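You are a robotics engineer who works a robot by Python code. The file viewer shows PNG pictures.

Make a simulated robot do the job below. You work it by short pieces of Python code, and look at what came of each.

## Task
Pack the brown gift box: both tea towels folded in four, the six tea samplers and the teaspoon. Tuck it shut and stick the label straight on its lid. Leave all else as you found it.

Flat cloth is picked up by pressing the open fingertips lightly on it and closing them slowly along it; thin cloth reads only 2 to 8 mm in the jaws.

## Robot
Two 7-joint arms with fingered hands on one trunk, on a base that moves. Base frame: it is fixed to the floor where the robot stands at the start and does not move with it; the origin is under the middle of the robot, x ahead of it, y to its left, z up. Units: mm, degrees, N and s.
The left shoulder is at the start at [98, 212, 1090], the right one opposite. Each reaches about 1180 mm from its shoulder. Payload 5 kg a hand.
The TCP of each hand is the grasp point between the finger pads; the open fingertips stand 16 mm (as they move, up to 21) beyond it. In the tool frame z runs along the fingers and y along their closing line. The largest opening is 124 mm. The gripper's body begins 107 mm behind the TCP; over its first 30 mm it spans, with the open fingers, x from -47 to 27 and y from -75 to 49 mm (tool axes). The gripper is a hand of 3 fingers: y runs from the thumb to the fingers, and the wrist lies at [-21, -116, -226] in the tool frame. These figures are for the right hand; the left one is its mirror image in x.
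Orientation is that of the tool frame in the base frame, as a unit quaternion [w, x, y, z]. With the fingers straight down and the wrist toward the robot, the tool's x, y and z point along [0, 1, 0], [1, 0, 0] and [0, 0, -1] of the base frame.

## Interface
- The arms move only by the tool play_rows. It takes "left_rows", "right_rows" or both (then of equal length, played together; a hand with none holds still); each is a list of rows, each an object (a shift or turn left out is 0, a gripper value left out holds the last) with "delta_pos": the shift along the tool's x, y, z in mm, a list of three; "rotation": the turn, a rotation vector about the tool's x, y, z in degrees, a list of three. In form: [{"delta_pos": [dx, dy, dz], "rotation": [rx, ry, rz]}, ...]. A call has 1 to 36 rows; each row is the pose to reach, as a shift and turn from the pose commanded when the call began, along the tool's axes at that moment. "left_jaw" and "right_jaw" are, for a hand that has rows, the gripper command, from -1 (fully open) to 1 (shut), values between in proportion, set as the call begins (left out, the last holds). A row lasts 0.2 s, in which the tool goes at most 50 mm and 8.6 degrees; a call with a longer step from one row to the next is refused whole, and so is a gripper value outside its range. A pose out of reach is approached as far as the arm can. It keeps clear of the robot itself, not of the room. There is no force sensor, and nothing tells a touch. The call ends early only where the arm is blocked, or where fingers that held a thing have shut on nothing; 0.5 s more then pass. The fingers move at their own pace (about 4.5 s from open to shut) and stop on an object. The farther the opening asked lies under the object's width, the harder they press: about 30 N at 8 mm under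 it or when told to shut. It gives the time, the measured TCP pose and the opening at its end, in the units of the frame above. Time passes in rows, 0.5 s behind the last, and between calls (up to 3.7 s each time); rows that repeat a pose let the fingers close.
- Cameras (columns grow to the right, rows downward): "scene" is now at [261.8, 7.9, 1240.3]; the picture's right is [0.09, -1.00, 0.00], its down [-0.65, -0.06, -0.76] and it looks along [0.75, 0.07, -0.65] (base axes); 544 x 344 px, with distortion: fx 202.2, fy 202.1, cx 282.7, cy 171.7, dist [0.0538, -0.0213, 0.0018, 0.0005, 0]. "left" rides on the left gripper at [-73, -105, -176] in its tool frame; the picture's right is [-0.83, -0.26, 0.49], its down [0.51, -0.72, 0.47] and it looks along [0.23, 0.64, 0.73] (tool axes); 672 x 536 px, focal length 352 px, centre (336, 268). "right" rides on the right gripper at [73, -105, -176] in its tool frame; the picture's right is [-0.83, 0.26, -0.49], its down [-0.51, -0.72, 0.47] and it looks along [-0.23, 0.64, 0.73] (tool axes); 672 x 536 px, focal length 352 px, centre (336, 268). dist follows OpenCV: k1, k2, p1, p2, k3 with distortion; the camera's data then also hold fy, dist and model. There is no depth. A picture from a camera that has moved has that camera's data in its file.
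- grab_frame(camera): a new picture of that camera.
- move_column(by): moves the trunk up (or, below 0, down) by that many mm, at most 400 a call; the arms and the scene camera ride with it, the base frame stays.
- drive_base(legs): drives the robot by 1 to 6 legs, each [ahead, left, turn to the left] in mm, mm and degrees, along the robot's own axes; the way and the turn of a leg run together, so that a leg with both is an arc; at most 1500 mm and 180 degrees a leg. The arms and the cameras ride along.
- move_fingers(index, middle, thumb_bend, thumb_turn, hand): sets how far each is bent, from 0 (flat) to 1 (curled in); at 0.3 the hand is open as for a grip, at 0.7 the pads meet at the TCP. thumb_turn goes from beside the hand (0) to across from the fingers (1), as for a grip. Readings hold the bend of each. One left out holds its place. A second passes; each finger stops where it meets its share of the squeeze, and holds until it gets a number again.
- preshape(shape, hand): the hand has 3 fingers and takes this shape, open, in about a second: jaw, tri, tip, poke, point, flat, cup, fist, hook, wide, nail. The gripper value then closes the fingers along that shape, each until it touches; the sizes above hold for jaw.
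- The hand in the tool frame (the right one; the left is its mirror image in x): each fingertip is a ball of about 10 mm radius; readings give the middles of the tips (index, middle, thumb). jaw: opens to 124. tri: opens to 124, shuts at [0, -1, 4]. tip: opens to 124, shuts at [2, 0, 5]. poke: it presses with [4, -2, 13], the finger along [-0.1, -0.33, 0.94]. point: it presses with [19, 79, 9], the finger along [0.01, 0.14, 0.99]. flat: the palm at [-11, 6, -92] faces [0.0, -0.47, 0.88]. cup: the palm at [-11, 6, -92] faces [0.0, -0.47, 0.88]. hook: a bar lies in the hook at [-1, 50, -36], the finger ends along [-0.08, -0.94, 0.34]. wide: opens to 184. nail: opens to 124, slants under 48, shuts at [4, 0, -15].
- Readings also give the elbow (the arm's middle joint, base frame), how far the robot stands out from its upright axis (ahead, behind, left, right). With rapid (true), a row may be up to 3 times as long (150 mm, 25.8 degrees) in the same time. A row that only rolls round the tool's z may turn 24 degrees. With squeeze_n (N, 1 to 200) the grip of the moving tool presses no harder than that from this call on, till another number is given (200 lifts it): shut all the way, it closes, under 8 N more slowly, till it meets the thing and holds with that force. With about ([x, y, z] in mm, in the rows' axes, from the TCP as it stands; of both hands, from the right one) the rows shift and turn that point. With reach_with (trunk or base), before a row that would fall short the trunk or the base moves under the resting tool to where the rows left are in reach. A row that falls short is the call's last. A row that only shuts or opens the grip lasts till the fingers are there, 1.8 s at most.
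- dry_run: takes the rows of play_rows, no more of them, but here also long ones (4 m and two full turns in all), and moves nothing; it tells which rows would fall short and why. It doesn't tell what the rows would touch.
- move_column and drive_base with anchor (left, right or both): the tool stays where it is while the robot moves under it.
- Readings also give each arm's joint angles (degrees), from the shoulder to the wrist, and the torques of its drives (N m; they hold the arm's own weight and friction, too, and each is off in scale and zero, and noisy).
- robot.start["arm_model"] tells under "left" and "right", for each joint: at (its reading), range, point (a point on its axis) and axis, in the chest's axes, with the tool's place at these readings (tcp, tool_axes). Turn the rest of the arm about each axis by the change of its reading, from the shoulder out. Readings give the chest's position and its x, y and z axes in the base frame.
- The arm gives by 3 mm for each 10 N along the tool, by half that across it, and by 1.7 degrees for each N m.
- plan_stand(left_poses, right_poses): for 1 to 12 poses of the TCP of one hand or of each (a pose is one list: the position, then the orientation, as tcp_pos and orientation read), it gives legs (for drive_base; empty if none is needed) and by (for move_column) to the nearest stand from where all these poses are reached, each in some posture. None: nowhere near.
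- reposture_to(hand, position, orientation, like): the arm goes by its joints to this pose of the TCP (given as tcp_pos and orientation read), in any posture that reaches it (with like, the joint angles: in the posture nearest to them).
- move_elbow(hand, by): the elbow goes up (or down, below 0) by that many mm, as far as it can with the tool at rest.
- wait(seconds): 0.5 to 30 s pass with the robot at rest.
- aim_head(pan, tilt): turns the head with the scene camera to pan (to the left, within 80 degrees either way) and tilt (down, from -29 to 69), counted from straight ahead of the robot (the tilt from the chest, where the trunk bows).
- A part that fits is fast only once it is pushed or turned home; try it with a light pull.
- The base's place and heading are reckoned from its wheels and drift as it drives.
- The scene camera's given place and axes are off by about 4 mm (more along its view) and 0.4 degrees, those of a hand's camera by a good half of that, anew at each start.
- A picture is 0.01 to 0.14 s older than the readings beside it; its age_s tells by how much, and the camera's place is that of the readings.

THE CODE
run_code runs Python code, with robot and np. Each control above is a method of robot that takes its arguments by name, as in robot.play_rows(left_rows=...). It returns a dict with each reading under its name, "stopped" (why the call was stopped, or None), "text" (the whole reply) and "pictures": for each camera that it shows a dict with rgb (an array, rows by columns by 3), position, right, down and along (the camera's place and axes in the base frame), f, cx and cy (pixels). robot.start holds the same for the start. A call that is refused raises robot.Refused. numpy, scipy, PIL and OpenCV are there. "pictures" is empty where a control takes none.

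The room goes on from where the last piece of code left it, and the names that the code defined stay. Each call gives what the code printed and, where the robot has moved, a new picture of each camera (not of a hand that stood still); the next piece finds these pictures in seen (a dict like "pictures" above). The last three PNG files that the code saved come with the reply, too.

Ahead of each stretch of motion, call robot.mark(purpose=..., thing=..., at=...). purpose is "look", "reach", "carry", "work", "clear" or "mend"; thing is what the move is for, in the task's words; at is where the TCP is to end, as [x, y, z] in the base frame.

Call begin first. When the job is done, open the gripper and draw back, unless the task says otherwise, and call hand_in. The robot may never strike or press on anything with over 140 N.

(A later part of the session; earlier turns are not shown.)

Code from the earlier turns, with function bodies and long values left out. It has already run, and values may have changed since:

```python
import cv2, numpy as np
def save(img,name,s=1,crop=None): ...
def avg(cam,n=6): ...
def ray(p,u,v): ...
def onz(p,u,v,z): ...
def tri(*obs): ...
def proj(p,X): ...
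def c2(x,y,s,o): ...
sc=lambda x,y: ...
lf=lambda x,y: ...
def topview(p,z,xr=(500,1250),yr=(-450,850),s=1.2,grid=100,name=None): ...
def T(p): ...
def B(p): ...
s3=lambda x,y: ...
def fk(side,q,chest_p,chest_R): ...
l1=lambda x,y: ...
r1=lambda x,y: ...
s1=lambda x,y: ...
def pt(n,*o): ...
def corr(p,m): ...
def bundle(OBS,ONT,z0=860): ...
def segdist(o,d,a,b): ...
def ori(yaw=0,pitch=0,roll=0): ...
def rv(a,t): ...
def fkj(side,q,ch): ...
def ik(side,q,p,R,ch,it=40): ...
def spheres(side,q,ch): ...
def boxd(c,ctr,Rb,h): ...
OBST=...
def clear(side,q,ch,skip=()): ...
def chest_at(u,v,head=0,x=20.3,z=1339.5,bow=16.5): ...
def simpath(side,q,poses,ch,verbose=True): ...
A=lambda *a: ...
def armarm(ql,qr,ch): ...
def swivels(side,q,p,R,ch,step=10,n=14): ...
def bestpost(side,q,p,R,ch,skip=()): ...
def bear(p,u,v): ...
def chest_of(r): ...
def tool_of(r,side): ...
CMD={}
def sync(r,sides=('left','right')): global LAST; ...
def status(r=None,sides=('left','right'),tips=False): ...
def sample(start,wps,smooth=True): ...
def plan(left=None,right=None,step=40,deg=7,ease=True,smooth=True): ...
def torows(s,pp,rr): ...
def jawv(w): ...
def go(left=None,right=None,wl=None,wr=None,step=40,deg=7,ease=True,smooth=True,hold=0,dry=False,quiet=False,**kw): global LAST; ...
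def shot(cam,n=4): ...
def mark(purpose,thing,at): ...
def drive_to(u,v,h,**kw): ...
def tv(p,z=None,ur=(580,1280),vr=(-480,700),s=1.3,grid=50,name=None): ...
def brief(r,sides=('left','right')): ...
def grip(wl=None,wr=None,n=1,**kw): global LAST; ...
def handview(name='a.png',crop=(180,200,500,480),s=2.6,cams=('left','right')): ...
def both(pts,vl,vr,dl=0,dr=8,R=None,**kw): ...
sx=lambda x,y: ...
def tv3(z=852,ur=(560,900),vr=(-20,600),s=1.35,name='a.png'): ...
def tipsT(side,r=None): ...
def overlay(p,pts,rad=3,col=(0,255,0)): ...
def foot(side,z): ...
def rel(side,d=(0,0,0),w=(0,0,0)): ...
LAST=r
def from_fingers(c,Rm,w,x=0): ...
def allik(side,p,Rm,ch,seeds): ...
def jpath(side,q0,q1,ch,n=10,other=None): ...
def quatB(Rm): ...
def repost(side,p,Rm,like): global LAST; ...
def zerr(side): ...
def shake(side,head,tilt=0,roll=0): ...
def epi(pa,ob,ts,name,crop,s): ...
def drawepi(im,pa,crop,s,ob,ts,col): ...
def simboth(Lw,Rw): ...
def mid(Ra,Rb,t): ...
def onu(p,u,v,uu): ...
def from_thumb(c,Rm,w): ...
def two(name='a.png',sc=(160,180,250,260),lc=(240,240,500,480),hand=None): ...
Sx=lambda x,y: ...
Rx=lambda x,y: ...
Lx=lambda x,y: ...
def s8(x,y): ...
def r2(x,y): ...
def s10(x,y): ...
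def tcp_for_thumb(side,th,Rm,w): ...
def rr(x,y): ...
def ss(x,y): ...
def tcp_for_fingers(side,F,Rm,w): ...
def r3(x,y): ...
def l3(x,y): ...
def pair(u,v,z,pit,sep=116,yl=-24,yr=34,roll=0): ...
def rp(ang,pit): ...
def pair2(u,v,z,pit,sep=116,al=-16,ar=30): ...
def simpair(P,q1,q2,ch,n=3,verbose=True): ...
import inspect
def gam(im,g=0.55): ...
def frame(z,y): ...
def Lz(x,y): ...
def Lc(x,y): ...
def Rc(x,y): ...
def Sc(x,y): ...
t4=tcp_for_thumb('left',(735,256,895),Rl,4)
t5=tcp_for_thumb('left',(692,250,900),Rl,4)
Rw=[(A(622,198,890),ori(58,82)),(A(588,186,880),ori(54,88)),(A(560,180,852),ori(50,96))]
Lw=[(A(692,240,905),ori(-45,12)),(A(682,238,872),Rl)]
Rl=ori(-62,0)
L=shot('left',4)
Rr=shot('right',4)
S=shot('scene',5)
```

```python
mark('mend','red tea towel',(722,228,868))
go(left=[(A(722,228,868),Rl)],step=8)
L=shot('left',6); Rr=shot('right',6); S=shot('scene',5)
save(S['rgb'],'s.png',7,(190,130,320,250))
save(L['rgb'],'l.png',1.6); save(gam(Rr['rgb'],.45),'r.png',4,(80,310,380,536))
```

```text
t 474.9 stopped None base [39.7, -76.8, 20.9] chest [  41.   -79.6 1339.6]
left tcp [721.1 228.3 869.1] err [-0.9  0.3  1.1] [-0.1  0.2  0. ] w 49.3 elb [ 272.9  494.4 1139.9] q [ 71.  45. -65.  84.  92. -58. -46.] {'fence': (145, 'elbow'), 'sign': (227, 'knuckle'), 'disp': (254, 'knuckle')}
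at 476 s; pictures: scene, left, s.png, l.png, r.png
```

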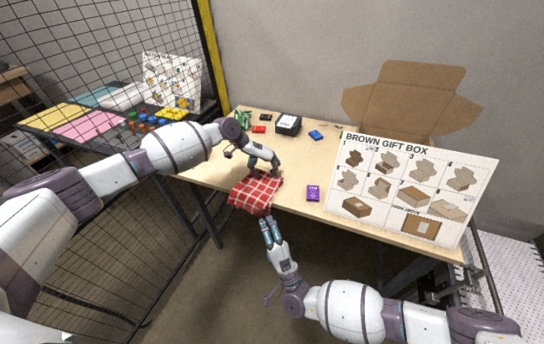

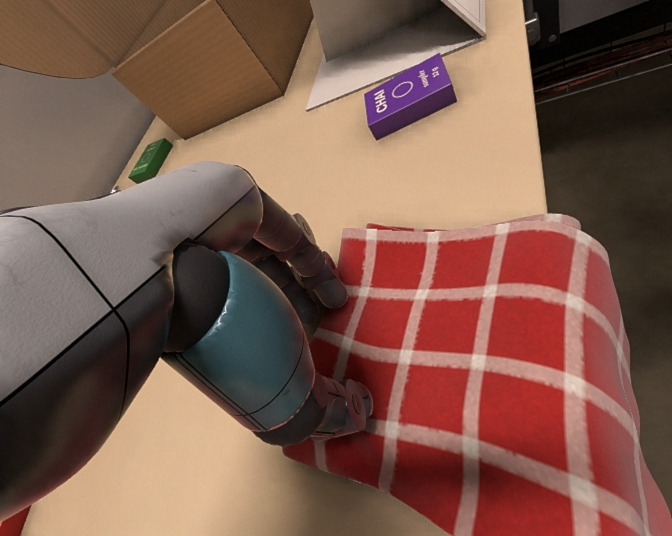

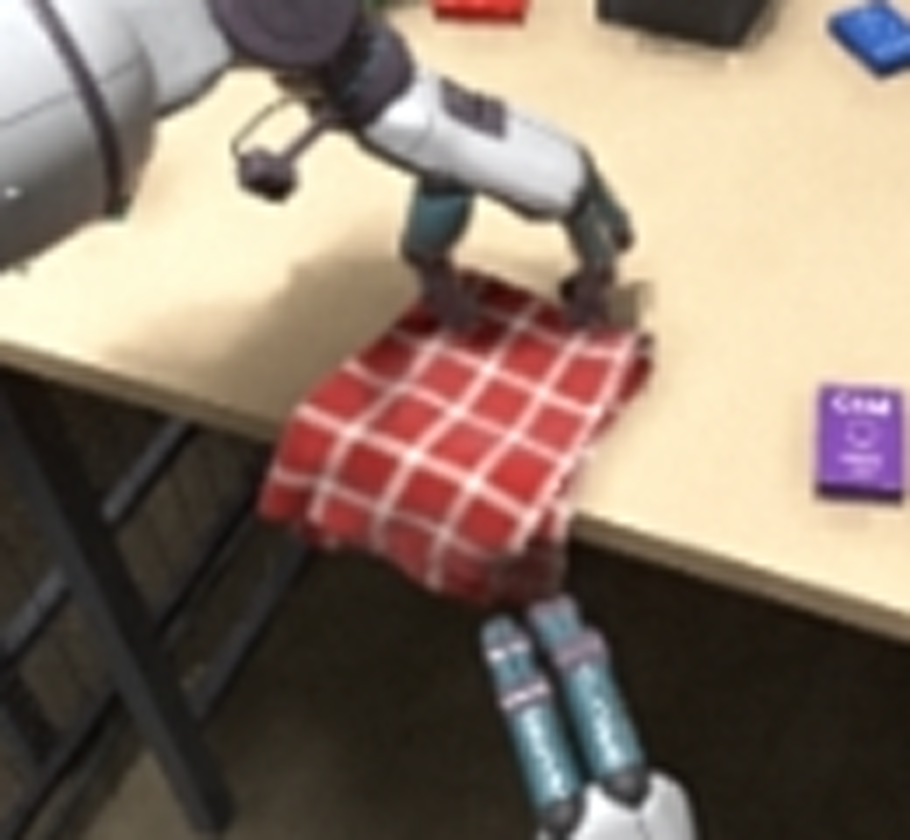

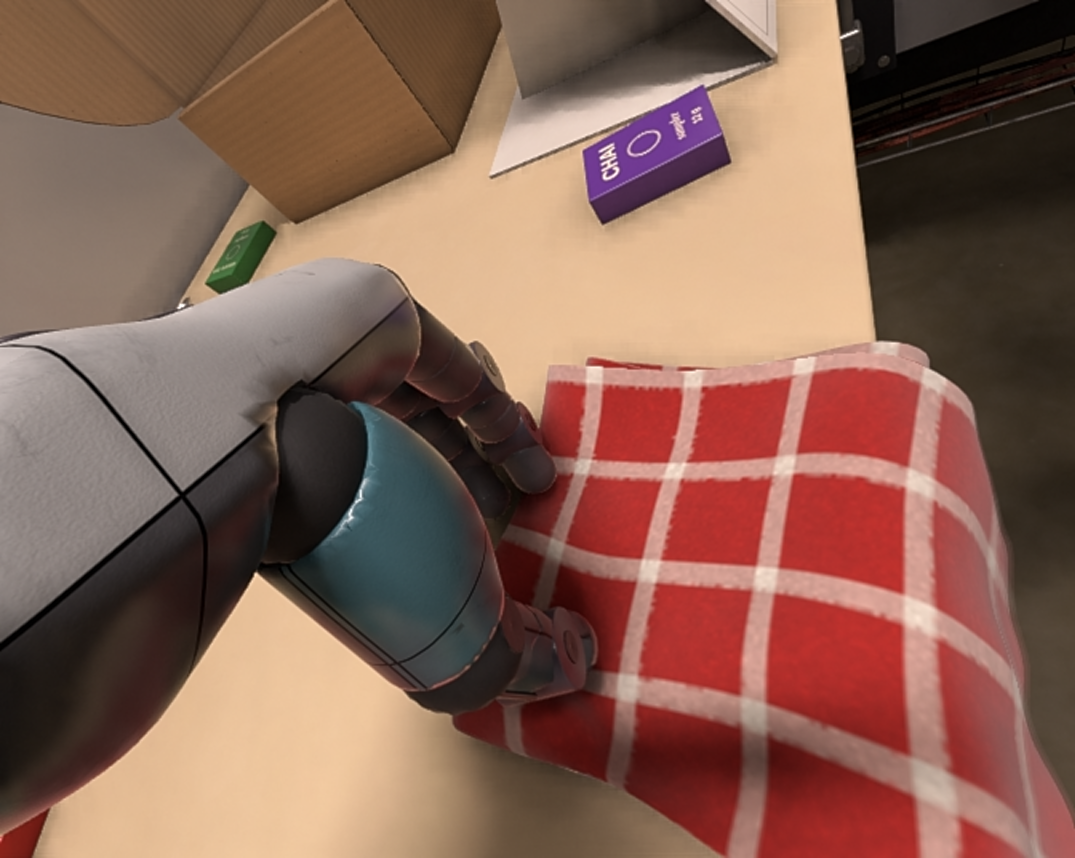

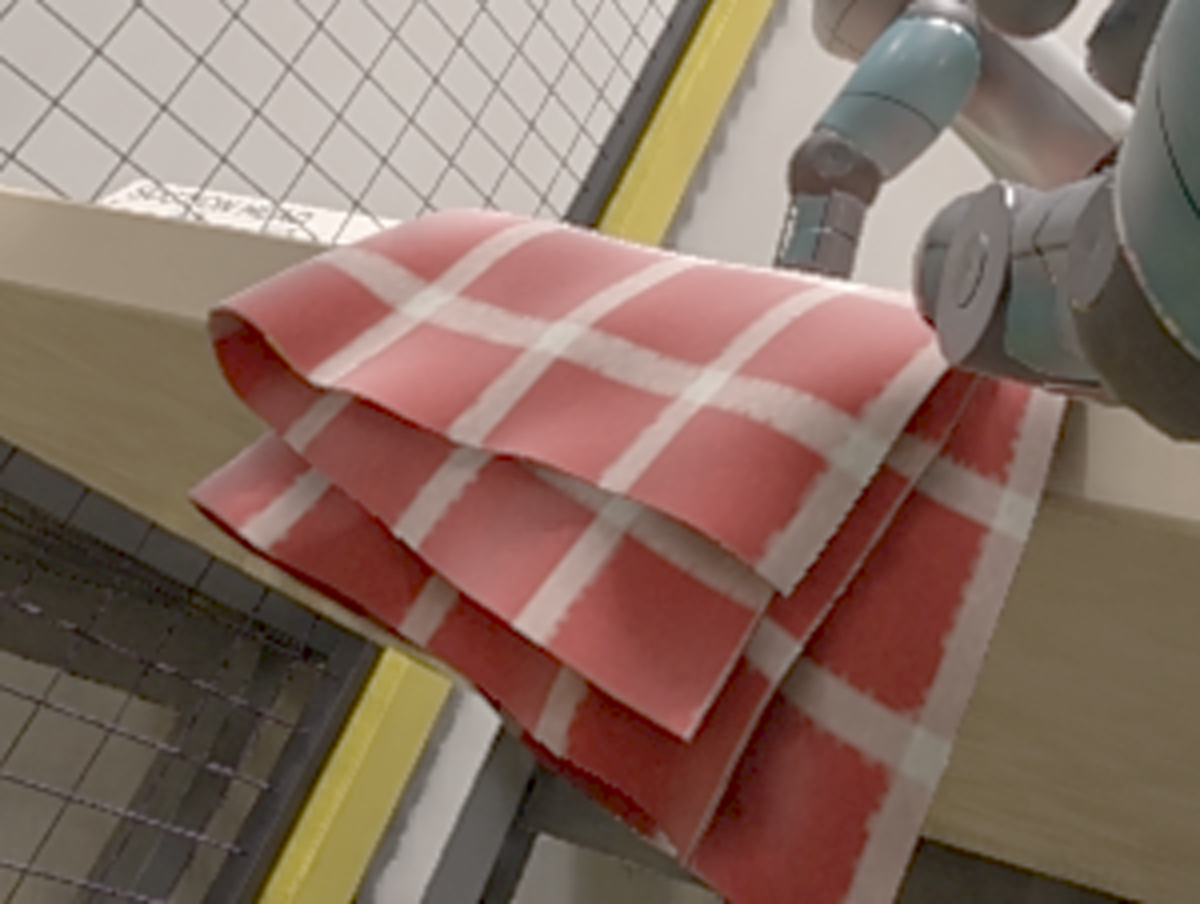

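```python
S=shot('scene',12)
save(gam(S['rgb'],.7),'s.png',16,(222,175,290,225))
def Rc(x,y): return (Rr,80+x/4-.37,310+y/4-.37)
for nm,p in dict(L1c2=(1020,535),L1c1=(940,775),L2c2=(930,470),L2c1=(790,665),L2corner=(688,860),L3corner=(690,740),L3c1=(765,605),L4corner=(787,595),L4c1=(868,470),upfold=(210,320),lowfold=(192,495)).items():
    print(nm,[np.round(onu(*Rc(*p),uu)).astype(int).tolist() for uu in (565,575,585,595,605)])
print(np.round(T(Rr['position'])),np.round(T(L['position'])))
```

```text
L1c2 [[565, 140, 802], [575, 144, 805], [585, 147, 808], [595, 150, 810], [605, 153, 813]]
L1c1 [[565, 143, 768], [575, 146, 769], [585, 150, 770], [595, 153, 771], [605, 157, 773]]
L2c2 [[565, 159, 809], [575, 163, 812], [585, 167, 815], [595, 171, 818], [605, 175, 821]]
L2c1 [[565, 172, 776], [575, 177, 778], [585, 181, 779], [595, 186, 781], [605, 190, 783]]
L2corner [[565, 178, 749], [575, 182, 749], [585, 187, 750], [595, 192, 750], [605, 197, 750]]
L3corner [[565, 184, 763], [575, 189, 764], [585, 194, 765], [595, 199, 766], [605, 205, 767]]
L3c1 [[565, 180, 783], [575, 185, 785], [585, 190, 787], [595, 194, 789], [605, 199, 791]]
L4corner [[565, 177, 786], [575, 181, 788], [585, 186, 790], [595, 191, 792], [605, 196, 794]]
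L4c1 [[565, 170, 807], [575, 174, 810], [585, 179, 813], [595, 183, 816], [605, 188, 819]]
upfold [[565, 326, 809], [575, 337, 812], [585, 348, 815], [595, 359, 818], [605, 370, 821]]
lowfold [[565, 303, 777], [575, 313, 779], [585, 323, 781], [595, 333, 782], [605, 343, 784]]
[329.  64. 738.] [ 609.  285. 1043.]
at 476 s; pictures: s.png
```

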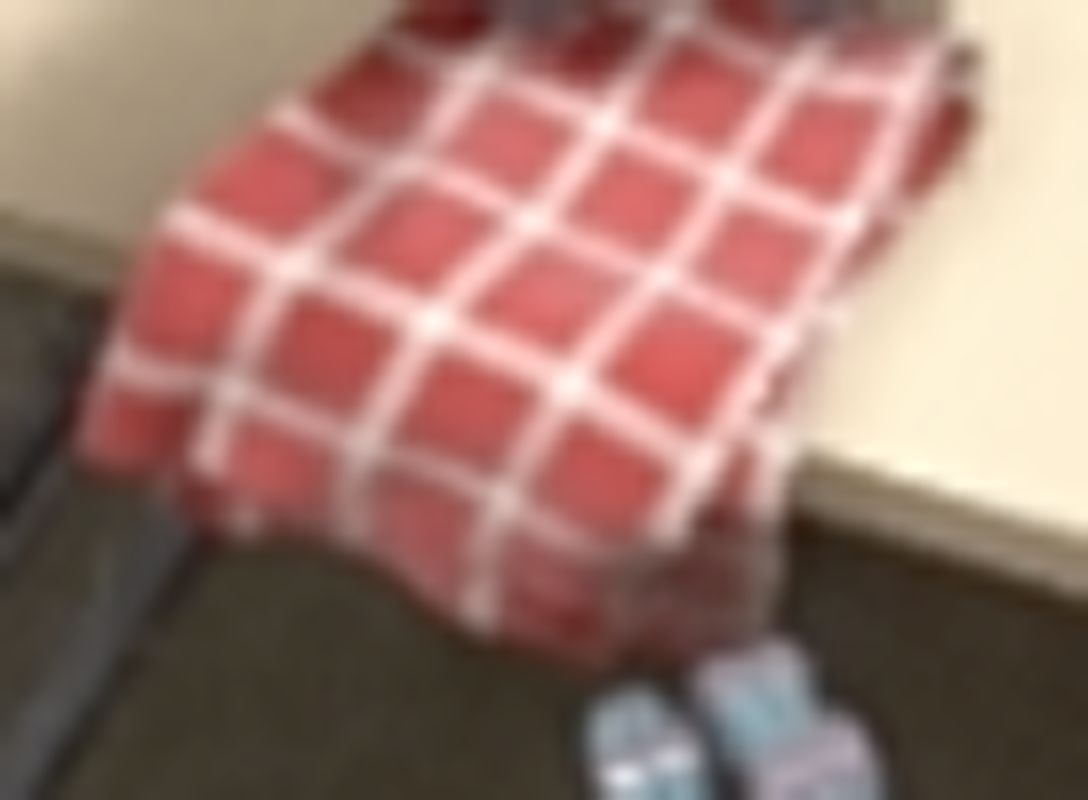

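```python
Rl=ori(-54,0)
mark('mend','red tea towel',(682,225,868))
go(left=[(A(682,225,868),Rl)],step=7)
L=shot('left',6); Rr=shot('right',6); S=shot('scene',8)
save(gam(S['rgb'],.7),'s.png',14,(222,170,292,228))
save(L['rgb'],'l.png',1.6); save(gam(Rr['rgb'],.45),'r.png',4,(80,310,380,536))
```

```text
t 477.3 stopped None base [39.7, -76.8, 20.9] chest [  41.1  -79.6 1339.4]
left tcp [681.8 224.8 868.8] err [-0.2 -0.2  0.8] [ 0.2 -0.2  0. ] w 49.4 elb [ 235.   522.5 1147.9] q [ 70.  51. -67.  94.  85. -52. -31.] {'fence': (117, 'elbow'), 'sign': (223, 'knuckle'), 'disp': (292, 'knuckle')}
at 478 s; pictures: scene, left, s.png, l.png, r.png
```

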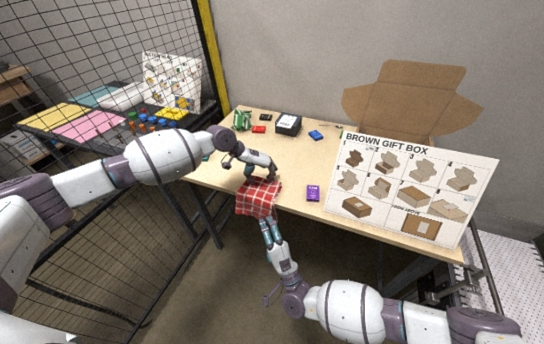

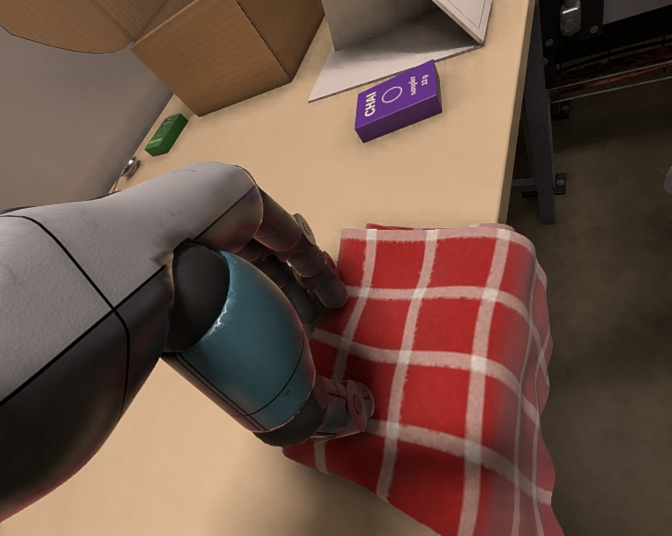

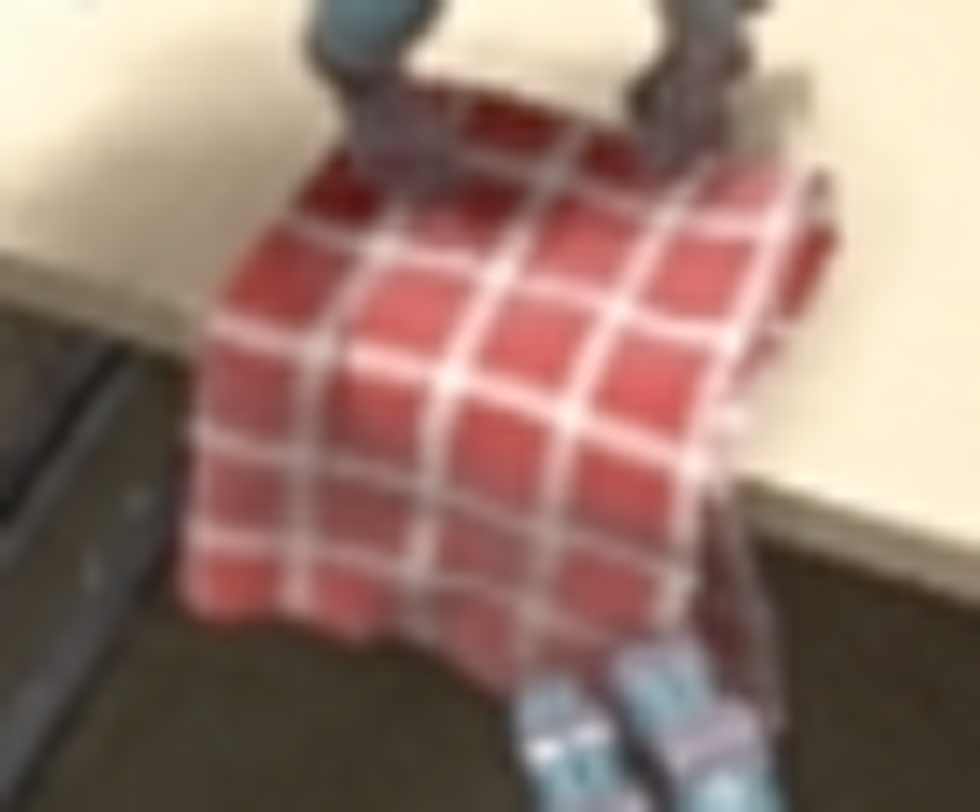

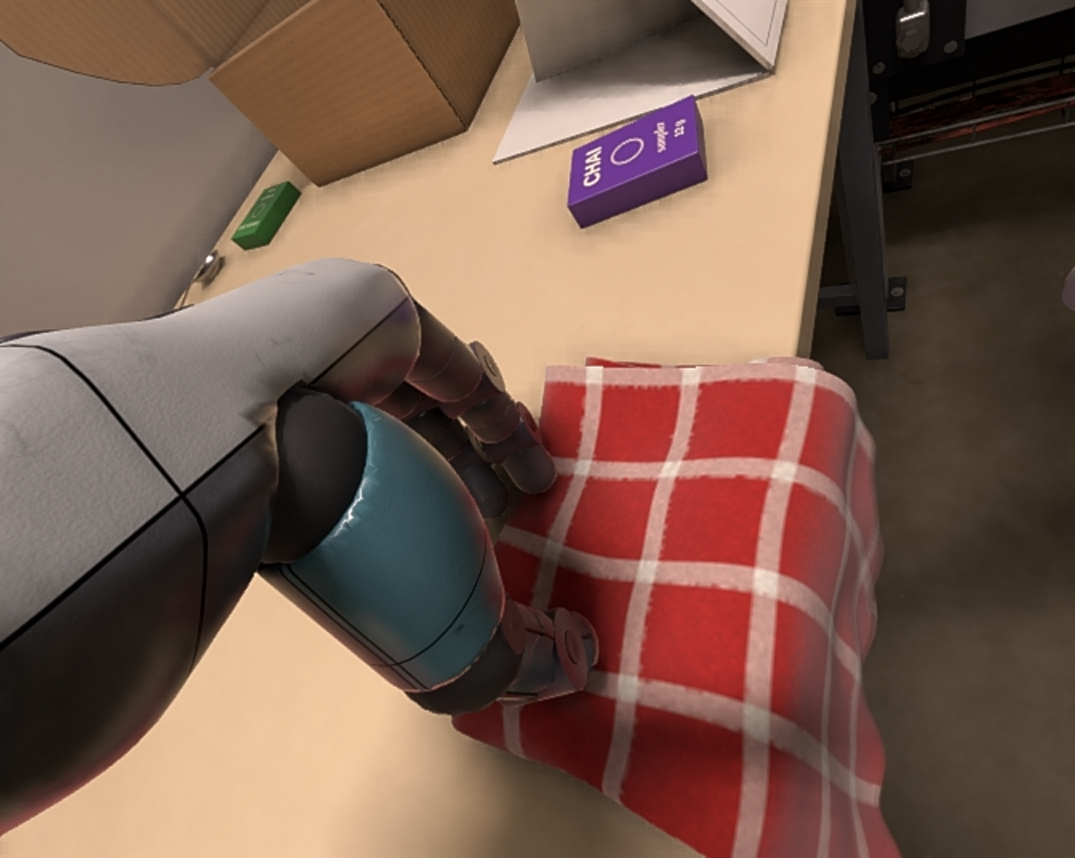

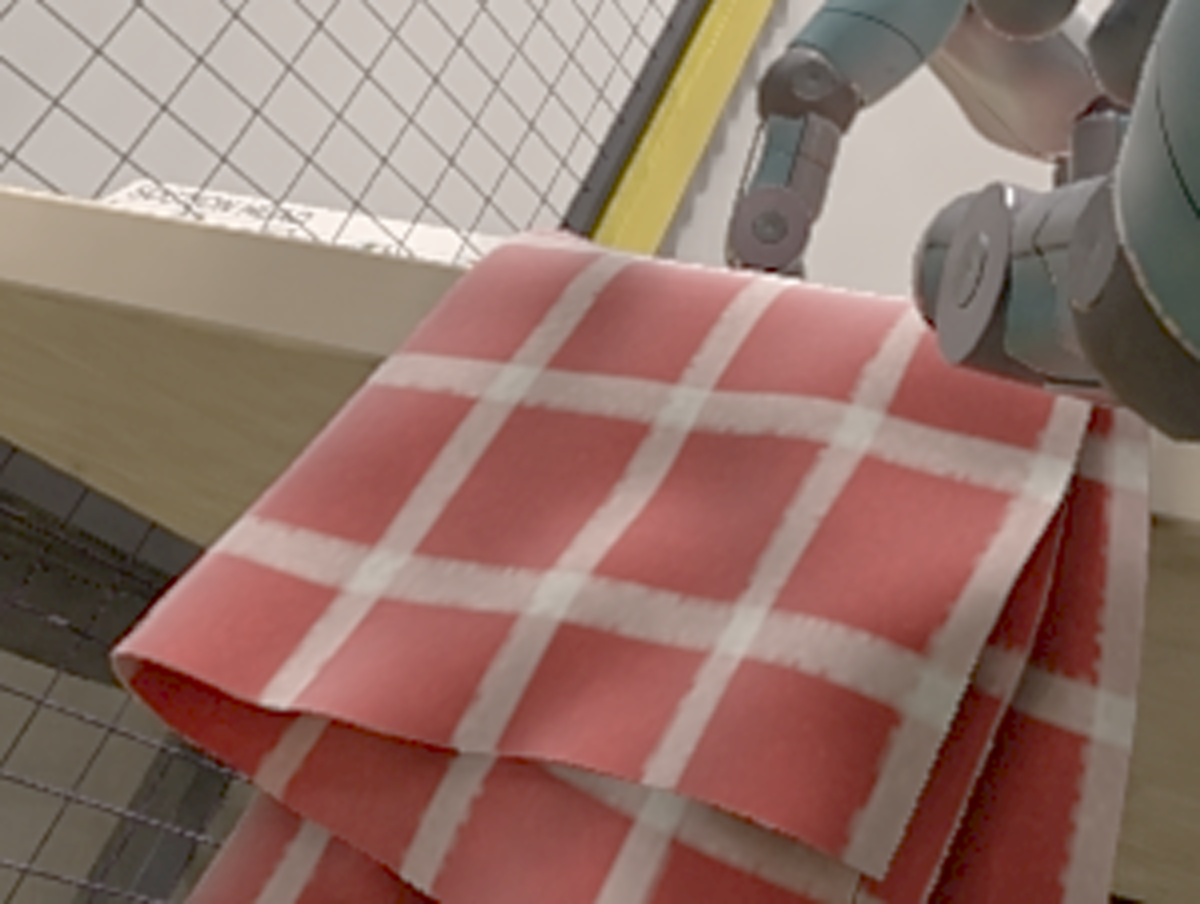

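```python
for nm,p,uu in [('L1 a',(1145,475),603),('L1 b',(1132,725),603),('L2 a',(1075,470),596),('L2 b',(1015,675),596),('L3 c1',(855,880),588),('L4 c2',(1062,485),588),('L4 c1',(955,705),580),('L4 corner',(882,878),575),('upfold',(115,660),570)]:
    print(nm,np.round(onu(*Rc(*p),uu)))
def Sc(x,y): return (S,222+x/14-.46,170+y/14-.46)
for nm,p,uu in [('L1 corner',(775,725),600),('L4 c3 edge',(700,465),602),('L4 c2 edge',(690,580),590),('upfold',(185,605),570)]:
    print(nm,np.round(onu(*Sc(*p),uu)))
pt('L4 c2 edge',Sc(692,578),Rc(1062,485)); pt('upfold',Sc(185,605),Rc(115,660)); pt('L4 s3c1',Sc(300,548),Rc(378,575)); pt('L4 s2c2',Sc(428,492),Rc(685,410))
```

```text
L1 a [603. 131. 828.]
L1 b [603. 125. 787.]
L2 a [596. 143. 824.]
L2 b [596. 145. 788.]
L3 c1 [588. 160. 754.]
L4 c2 [588. 142. 818.]
L4 c1 [580. 149. 779.]
L4 corner [575. 151. 754.]
upfold [570. 302. 750.]
L1 corner [600. 124. 738.]
L4 c3 edge [602. 145. 859.]
L4 c2 edge [590. 145. 820.]
upfold [570. 305. 755.]
L4 c2 edge [591.2 143.9 819.3] [0.5, 0.5]
upfold [573.4 306.9 750. ] [0.9, 0.9]
L4 s3c1 [588.1 272.4 776.2] [0.1, 0.1]
L4 s2c2 [593.3 226.7 819.5] [0.7, 0.7]
at 478 s; pictures: none, as the robot has not moved
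```

```python
mark('mend','red tea towel',(752,232,867))
go(left=[(A(682,225,867),Rl),(A(752,232,867),Rl)],step=9,smooth=False)
L=shot('left',5); Rr=shot('right',6); S=shot('scene',8)
save(gam(S['rgb'],.7),'s.png',14,(222,160,292,222))
save(L['rgb'],'l.png',1.6); save(gam(Rr['rgb'],.45),'r.png',4,(80,310,380,536))
```

```text
t 480.5 stopped None base [39.7, -76.8, 20.9] chest [  40.9  -79.8 1339.4]
left tcp [751.1 231.3 869.1] err [-0.9 -0.7  2.1] [0.2 0.  0. ] w 47.8 elb [ 286.7  486.5 1141.9] q [ 73.  44. -66.  82.  88. -54. -37.] {'fence': (153, 'elbow'), 'disp': (222, 'knuckle'), 'sign': (237, 'knuckle')}
at 481 s; pictures: scene, right, left, s.png, l.png, r.png
```

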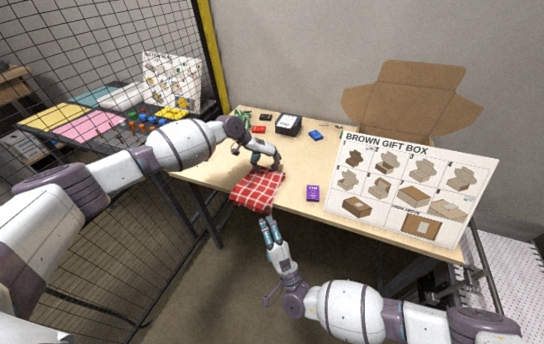

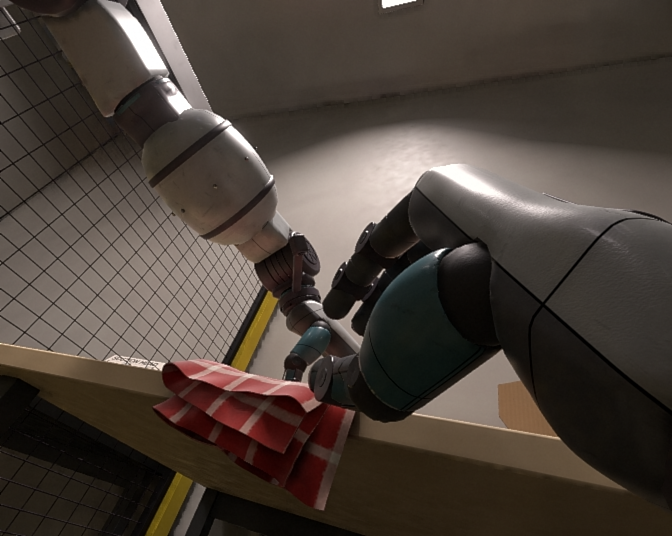

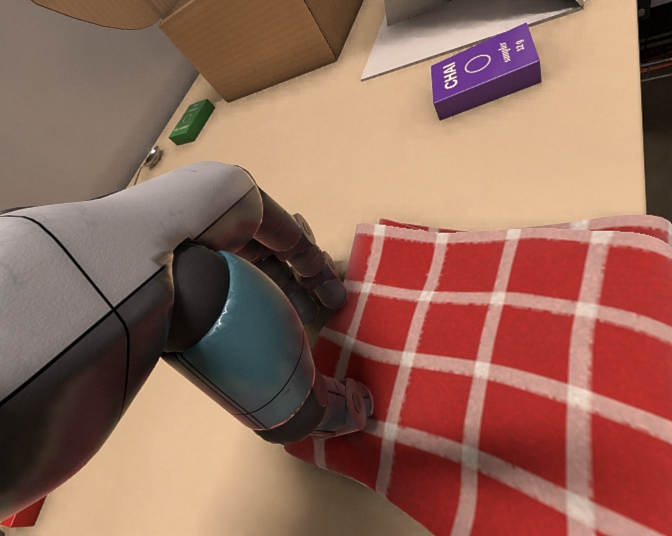

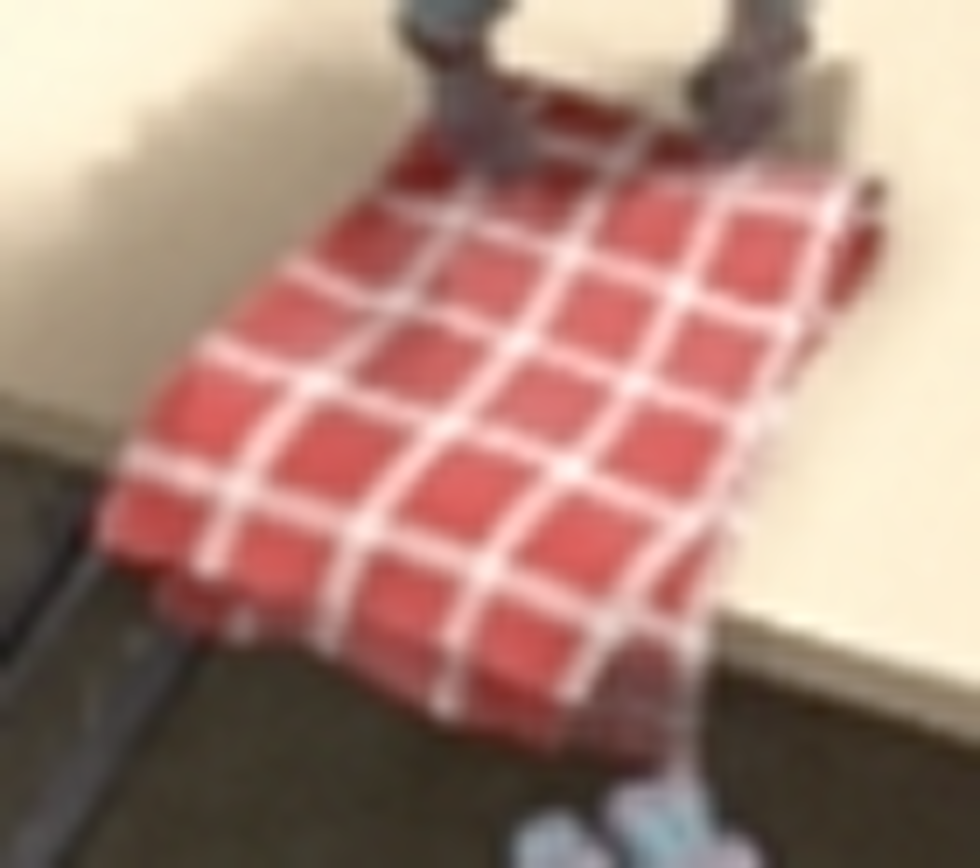

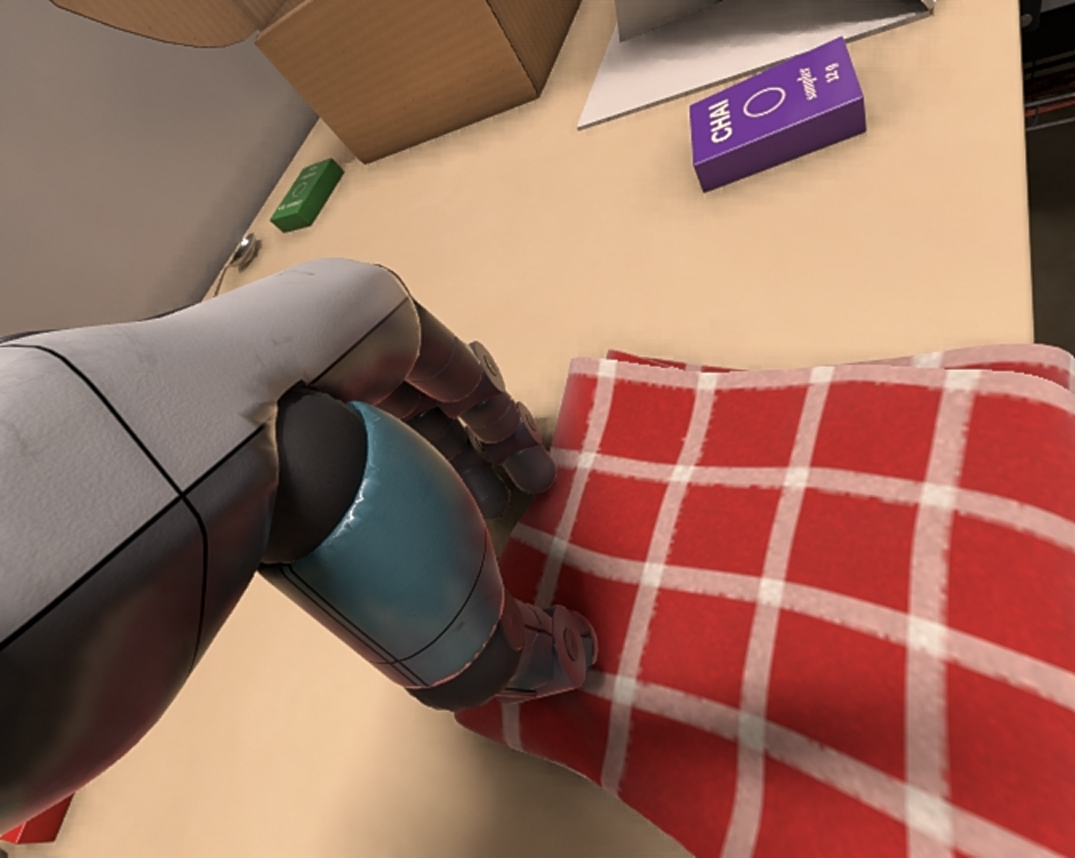

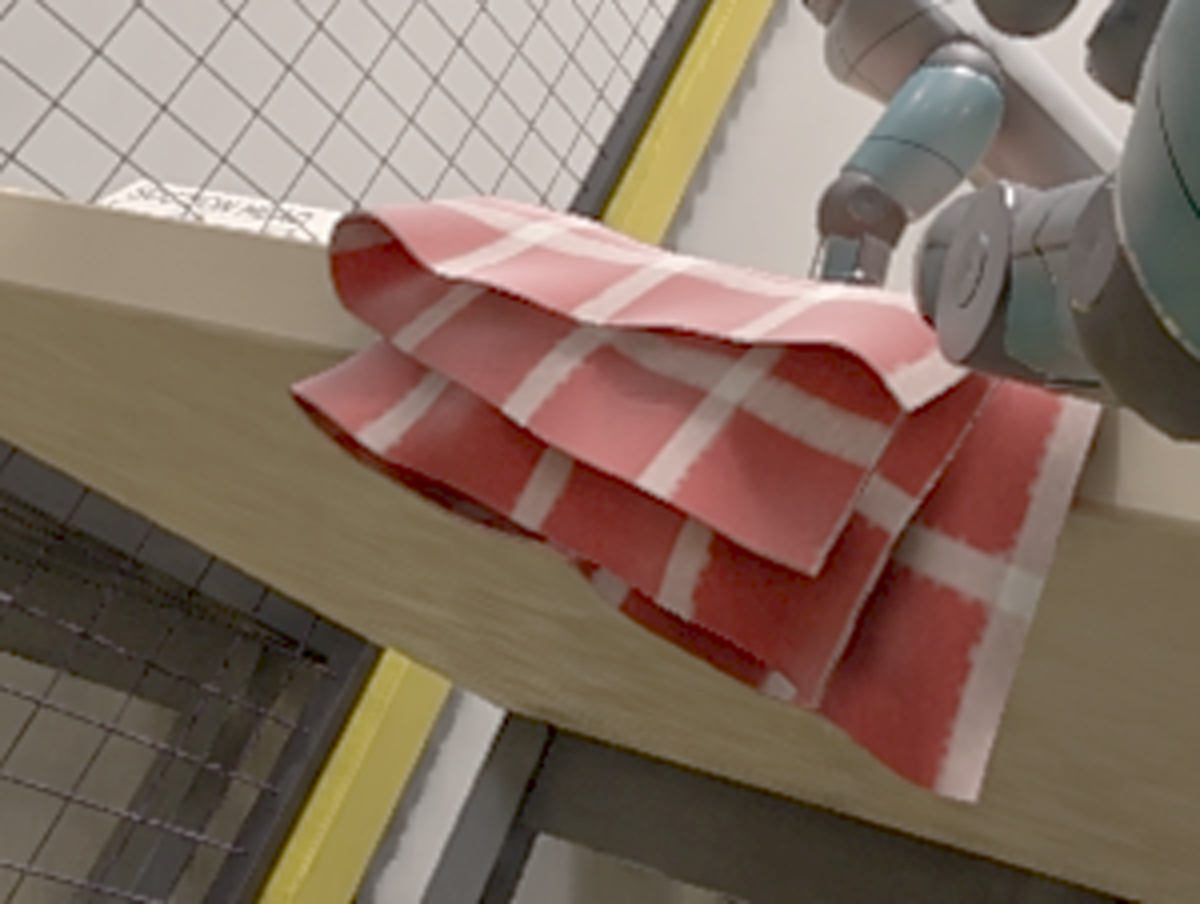

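```python
chB=chest_at(316,-34,9); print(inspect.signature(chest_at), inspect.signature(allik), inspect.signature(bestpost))
print(OBST.keys())
q0=[98,17,-108,96,29,-43,73]
print('right, box stand')
simpath('right',q0,[(A(900,100,1200),ori(55,10)),(A(960,-50,1230),ori(70,0)),(A(970,-300,1200),ori(90,0)),(A(970,-335,1060),ori(90,0)),(A(970,-270,960),ori(90,-8)),(A(970,-200,890),ori(90,-15))],chB)
print('left, box stand')
simpath('left',[70,51,-67,94,85,-52,-31],[(A(900,100,1200),ori(-60,10)),(A(960,-50,1230),ori(-80,0)),(A(970,-160,1200),ori(-89,0)),(A(970,-165,1060),ori(-89,0)),(A(970,-235,960),ori(-89,-8)),(A(970,-305,890),ori(-89,-15))],chB)
```

```text
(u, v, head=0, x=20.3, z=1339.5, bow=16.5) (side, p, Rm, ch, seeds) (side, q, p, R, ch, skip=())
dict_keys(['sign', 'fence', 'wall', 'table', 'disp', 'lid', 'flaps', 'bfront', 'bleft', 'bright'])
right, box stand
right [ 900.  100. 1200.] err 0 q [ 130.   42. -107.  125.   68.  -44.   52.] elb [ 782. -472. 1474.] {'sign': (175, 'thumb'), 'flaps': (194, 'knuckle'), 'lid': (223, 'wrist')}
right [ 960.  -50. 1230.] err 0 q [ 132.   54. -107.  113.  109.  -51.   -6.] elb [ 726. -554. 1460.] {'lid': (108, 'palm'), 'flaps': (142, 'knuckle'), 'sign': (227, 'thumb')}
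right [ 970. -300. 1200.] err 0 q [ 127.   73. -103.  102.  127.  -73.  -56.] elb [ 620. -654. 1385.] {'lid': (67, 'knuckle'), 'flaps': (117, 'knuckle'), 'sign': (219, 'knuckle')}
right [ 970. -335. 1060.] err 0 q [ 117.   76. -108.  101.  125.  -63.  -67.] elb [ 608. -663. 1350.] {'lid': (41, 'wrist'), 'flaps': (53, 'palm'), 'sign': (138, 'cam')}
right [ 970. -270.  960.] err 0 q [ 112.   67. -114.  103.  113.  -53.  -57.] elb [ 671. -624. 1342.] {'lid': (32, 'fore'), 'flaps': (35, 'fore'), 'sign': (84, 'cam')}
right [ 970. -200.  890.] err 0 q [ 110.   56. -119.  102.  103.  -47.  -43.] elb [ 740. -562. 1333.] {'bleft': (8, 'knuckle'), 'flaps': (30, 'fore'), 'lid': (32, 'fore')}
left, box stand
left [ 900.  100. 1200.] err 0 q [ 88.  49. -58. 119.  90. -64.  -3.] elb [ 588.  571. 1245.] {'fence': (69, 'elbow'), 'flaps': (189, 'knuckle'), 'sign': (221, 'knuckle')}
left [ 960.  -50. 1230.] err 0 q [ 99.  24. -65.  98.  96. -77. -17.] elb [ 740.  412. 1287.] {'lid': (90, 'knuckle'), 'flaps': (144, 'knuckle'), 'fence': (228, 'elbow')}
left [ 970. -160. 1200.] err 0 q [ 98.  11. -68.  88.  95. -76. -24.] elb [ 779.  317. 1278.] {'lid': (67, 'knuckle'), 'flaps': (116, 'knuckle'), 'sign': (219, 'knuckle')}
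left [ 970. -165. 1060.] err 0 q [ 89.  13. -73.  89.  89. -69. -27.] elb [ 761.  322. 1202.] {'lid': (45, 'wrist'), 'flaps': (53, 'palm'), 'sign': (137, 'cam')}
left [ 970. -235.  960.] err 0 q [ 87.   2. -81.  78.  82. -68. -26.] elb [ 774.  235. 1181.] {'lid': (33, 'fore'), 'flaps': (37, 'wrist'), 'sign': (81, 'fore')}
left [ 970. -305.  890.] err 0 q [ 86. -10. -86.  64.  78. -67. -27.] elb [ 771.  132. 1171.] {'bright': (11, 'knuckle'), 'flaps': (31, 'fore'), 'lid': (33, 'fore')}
at 481 s; pictures: none, as the robot has not moved
```

```python
print('apron',np.round(T(onz(*Rc(700,775),830))))
Rl=ori(-54,0)
Rh=ori(-10,90); w=92
Lw=[(A(732,234,900),ori(-48,6)),(A(650,250,935),ori(-28,42)),(A(555,250,895),ori(-14,76)),(tcp_for_thumb('left',(535,250,772),Rh,w),Rh)]
simboth(Lw,[CMD['right']]*4)
mark('mend','red tea towel',(738,231,868))
go(left=[(A(738,231,867.5),Rl)],step=7,quiet=True)
mark('reach','red tea towel',Lw[-1][0])
go(left=Lw,wl=w,step=30,deg=7.5)
L=shot('left',5); Rr=shot('right',5); S=shot('scene',6)
a=tv(S,865,(520,860),(100,420),3,50,'a.png')
save(gam(L['rgb'],.45),'l.png',3.2,(250,250,650,536)); save(gam(Rr['rgb'],.45),'r.png',4,(80,310,380,536))
```

```text
apron [1361.  573.  830.]
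left [732. 234. 900.] err 0 q [ 70.  50. -64.  90.  87. -48. -30.] elb [ 245.  516. 1149.] {'table': (105, 'knuckle'), 'fence': (124, 'elbow'), 'sign': (243, 'knuckle')}
right [510. 135. 845.] err 0 q [  50.   25.  -99.   89. -110.  -78.  137.] elb [ 358. -418.  955.] {'table': (122, 'knuckle'), 'sign': (182, 'palm'), 'bfront': (424, 'knuckle')}
   gap (260, 'cam', 'knuckle') sep 249
left [650. 250. 935.] err 0 q [ 33.  62. -40. 111.  64.  -3.  -7.] elb [  52.  555. 1108.] {'fence': (85, 'elbow'), 'table': (97, 'thumb'), 'sign': (301, 'knuckle')}
right [510. 135. 845.] err 0 q [  50.   25.  -99.   89. -110.  -78.  137.] elb [ 358. -418.  955.] {'table': (122, 'knuckle'), 'sign': (182, 'palm'), 'bfront': (424, 'knuckle')}
   gap (185, 'cam', 'knuckle') sep 202
left [555. 250. 895.] err 0 q [  6.  49. -29. 106.  49.  43. -13.] elb [ -62.  474. 1009.] {'table': (120, 'thumb'), 'fence': (166, 'elbow'), 'sign': (331, 'knuckle')}
right [510. 135. 845.] err 0 q [  50.   25.  -99.   89. -110.  -78.  137.] elb [ 358. -418.  955.] {'table': (122, 'knuckle'), 'sign': (182, 'palm'), 'bfront': (424, 'knuckle')}
   gap (134, 'cam', 'knuckle') sep 133
left [530.9 250.7 829.3] err 0 q [  9.  40. -34.  89.  39.  66.  -9.] elb [-45. 416. 954.] {'table': (125, 'knuckle'), 'fence': (224, 'elbow'), 'sign': (334, 'knuckle')}
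right [510. 135. 845.] err 0 q [  50.   25.  -99.   89. -110.  -78.  137.] elb [ 358. -418.  955.] {'table': (122, 'knuckle'), 'sign': (182, 'palm'), 'bfront': (424, 'knuckle')}
   gap (93, 'cam', 'cam') sep 119
t 485.9 stopped None base [39.7, -76.8, 20.9] chest [  41.3  -79.6 1339.4]
left tcp [531.  250.5 830.5] err [ 0.1 -0.3  1.2] [-0.1 -0.4 -0.2] w 93.9 elb [-51.2 405.5 946.9] q [  7.  38. -31.  89.  36.  66.  -7.] {'fence': (235, 'elbow'), 'sign': (334, 'knuckle'), 'bfront': (535, 'knuckle')}
at 486 s; pictures: scene, right, left, a.png, l.png, r.png
```

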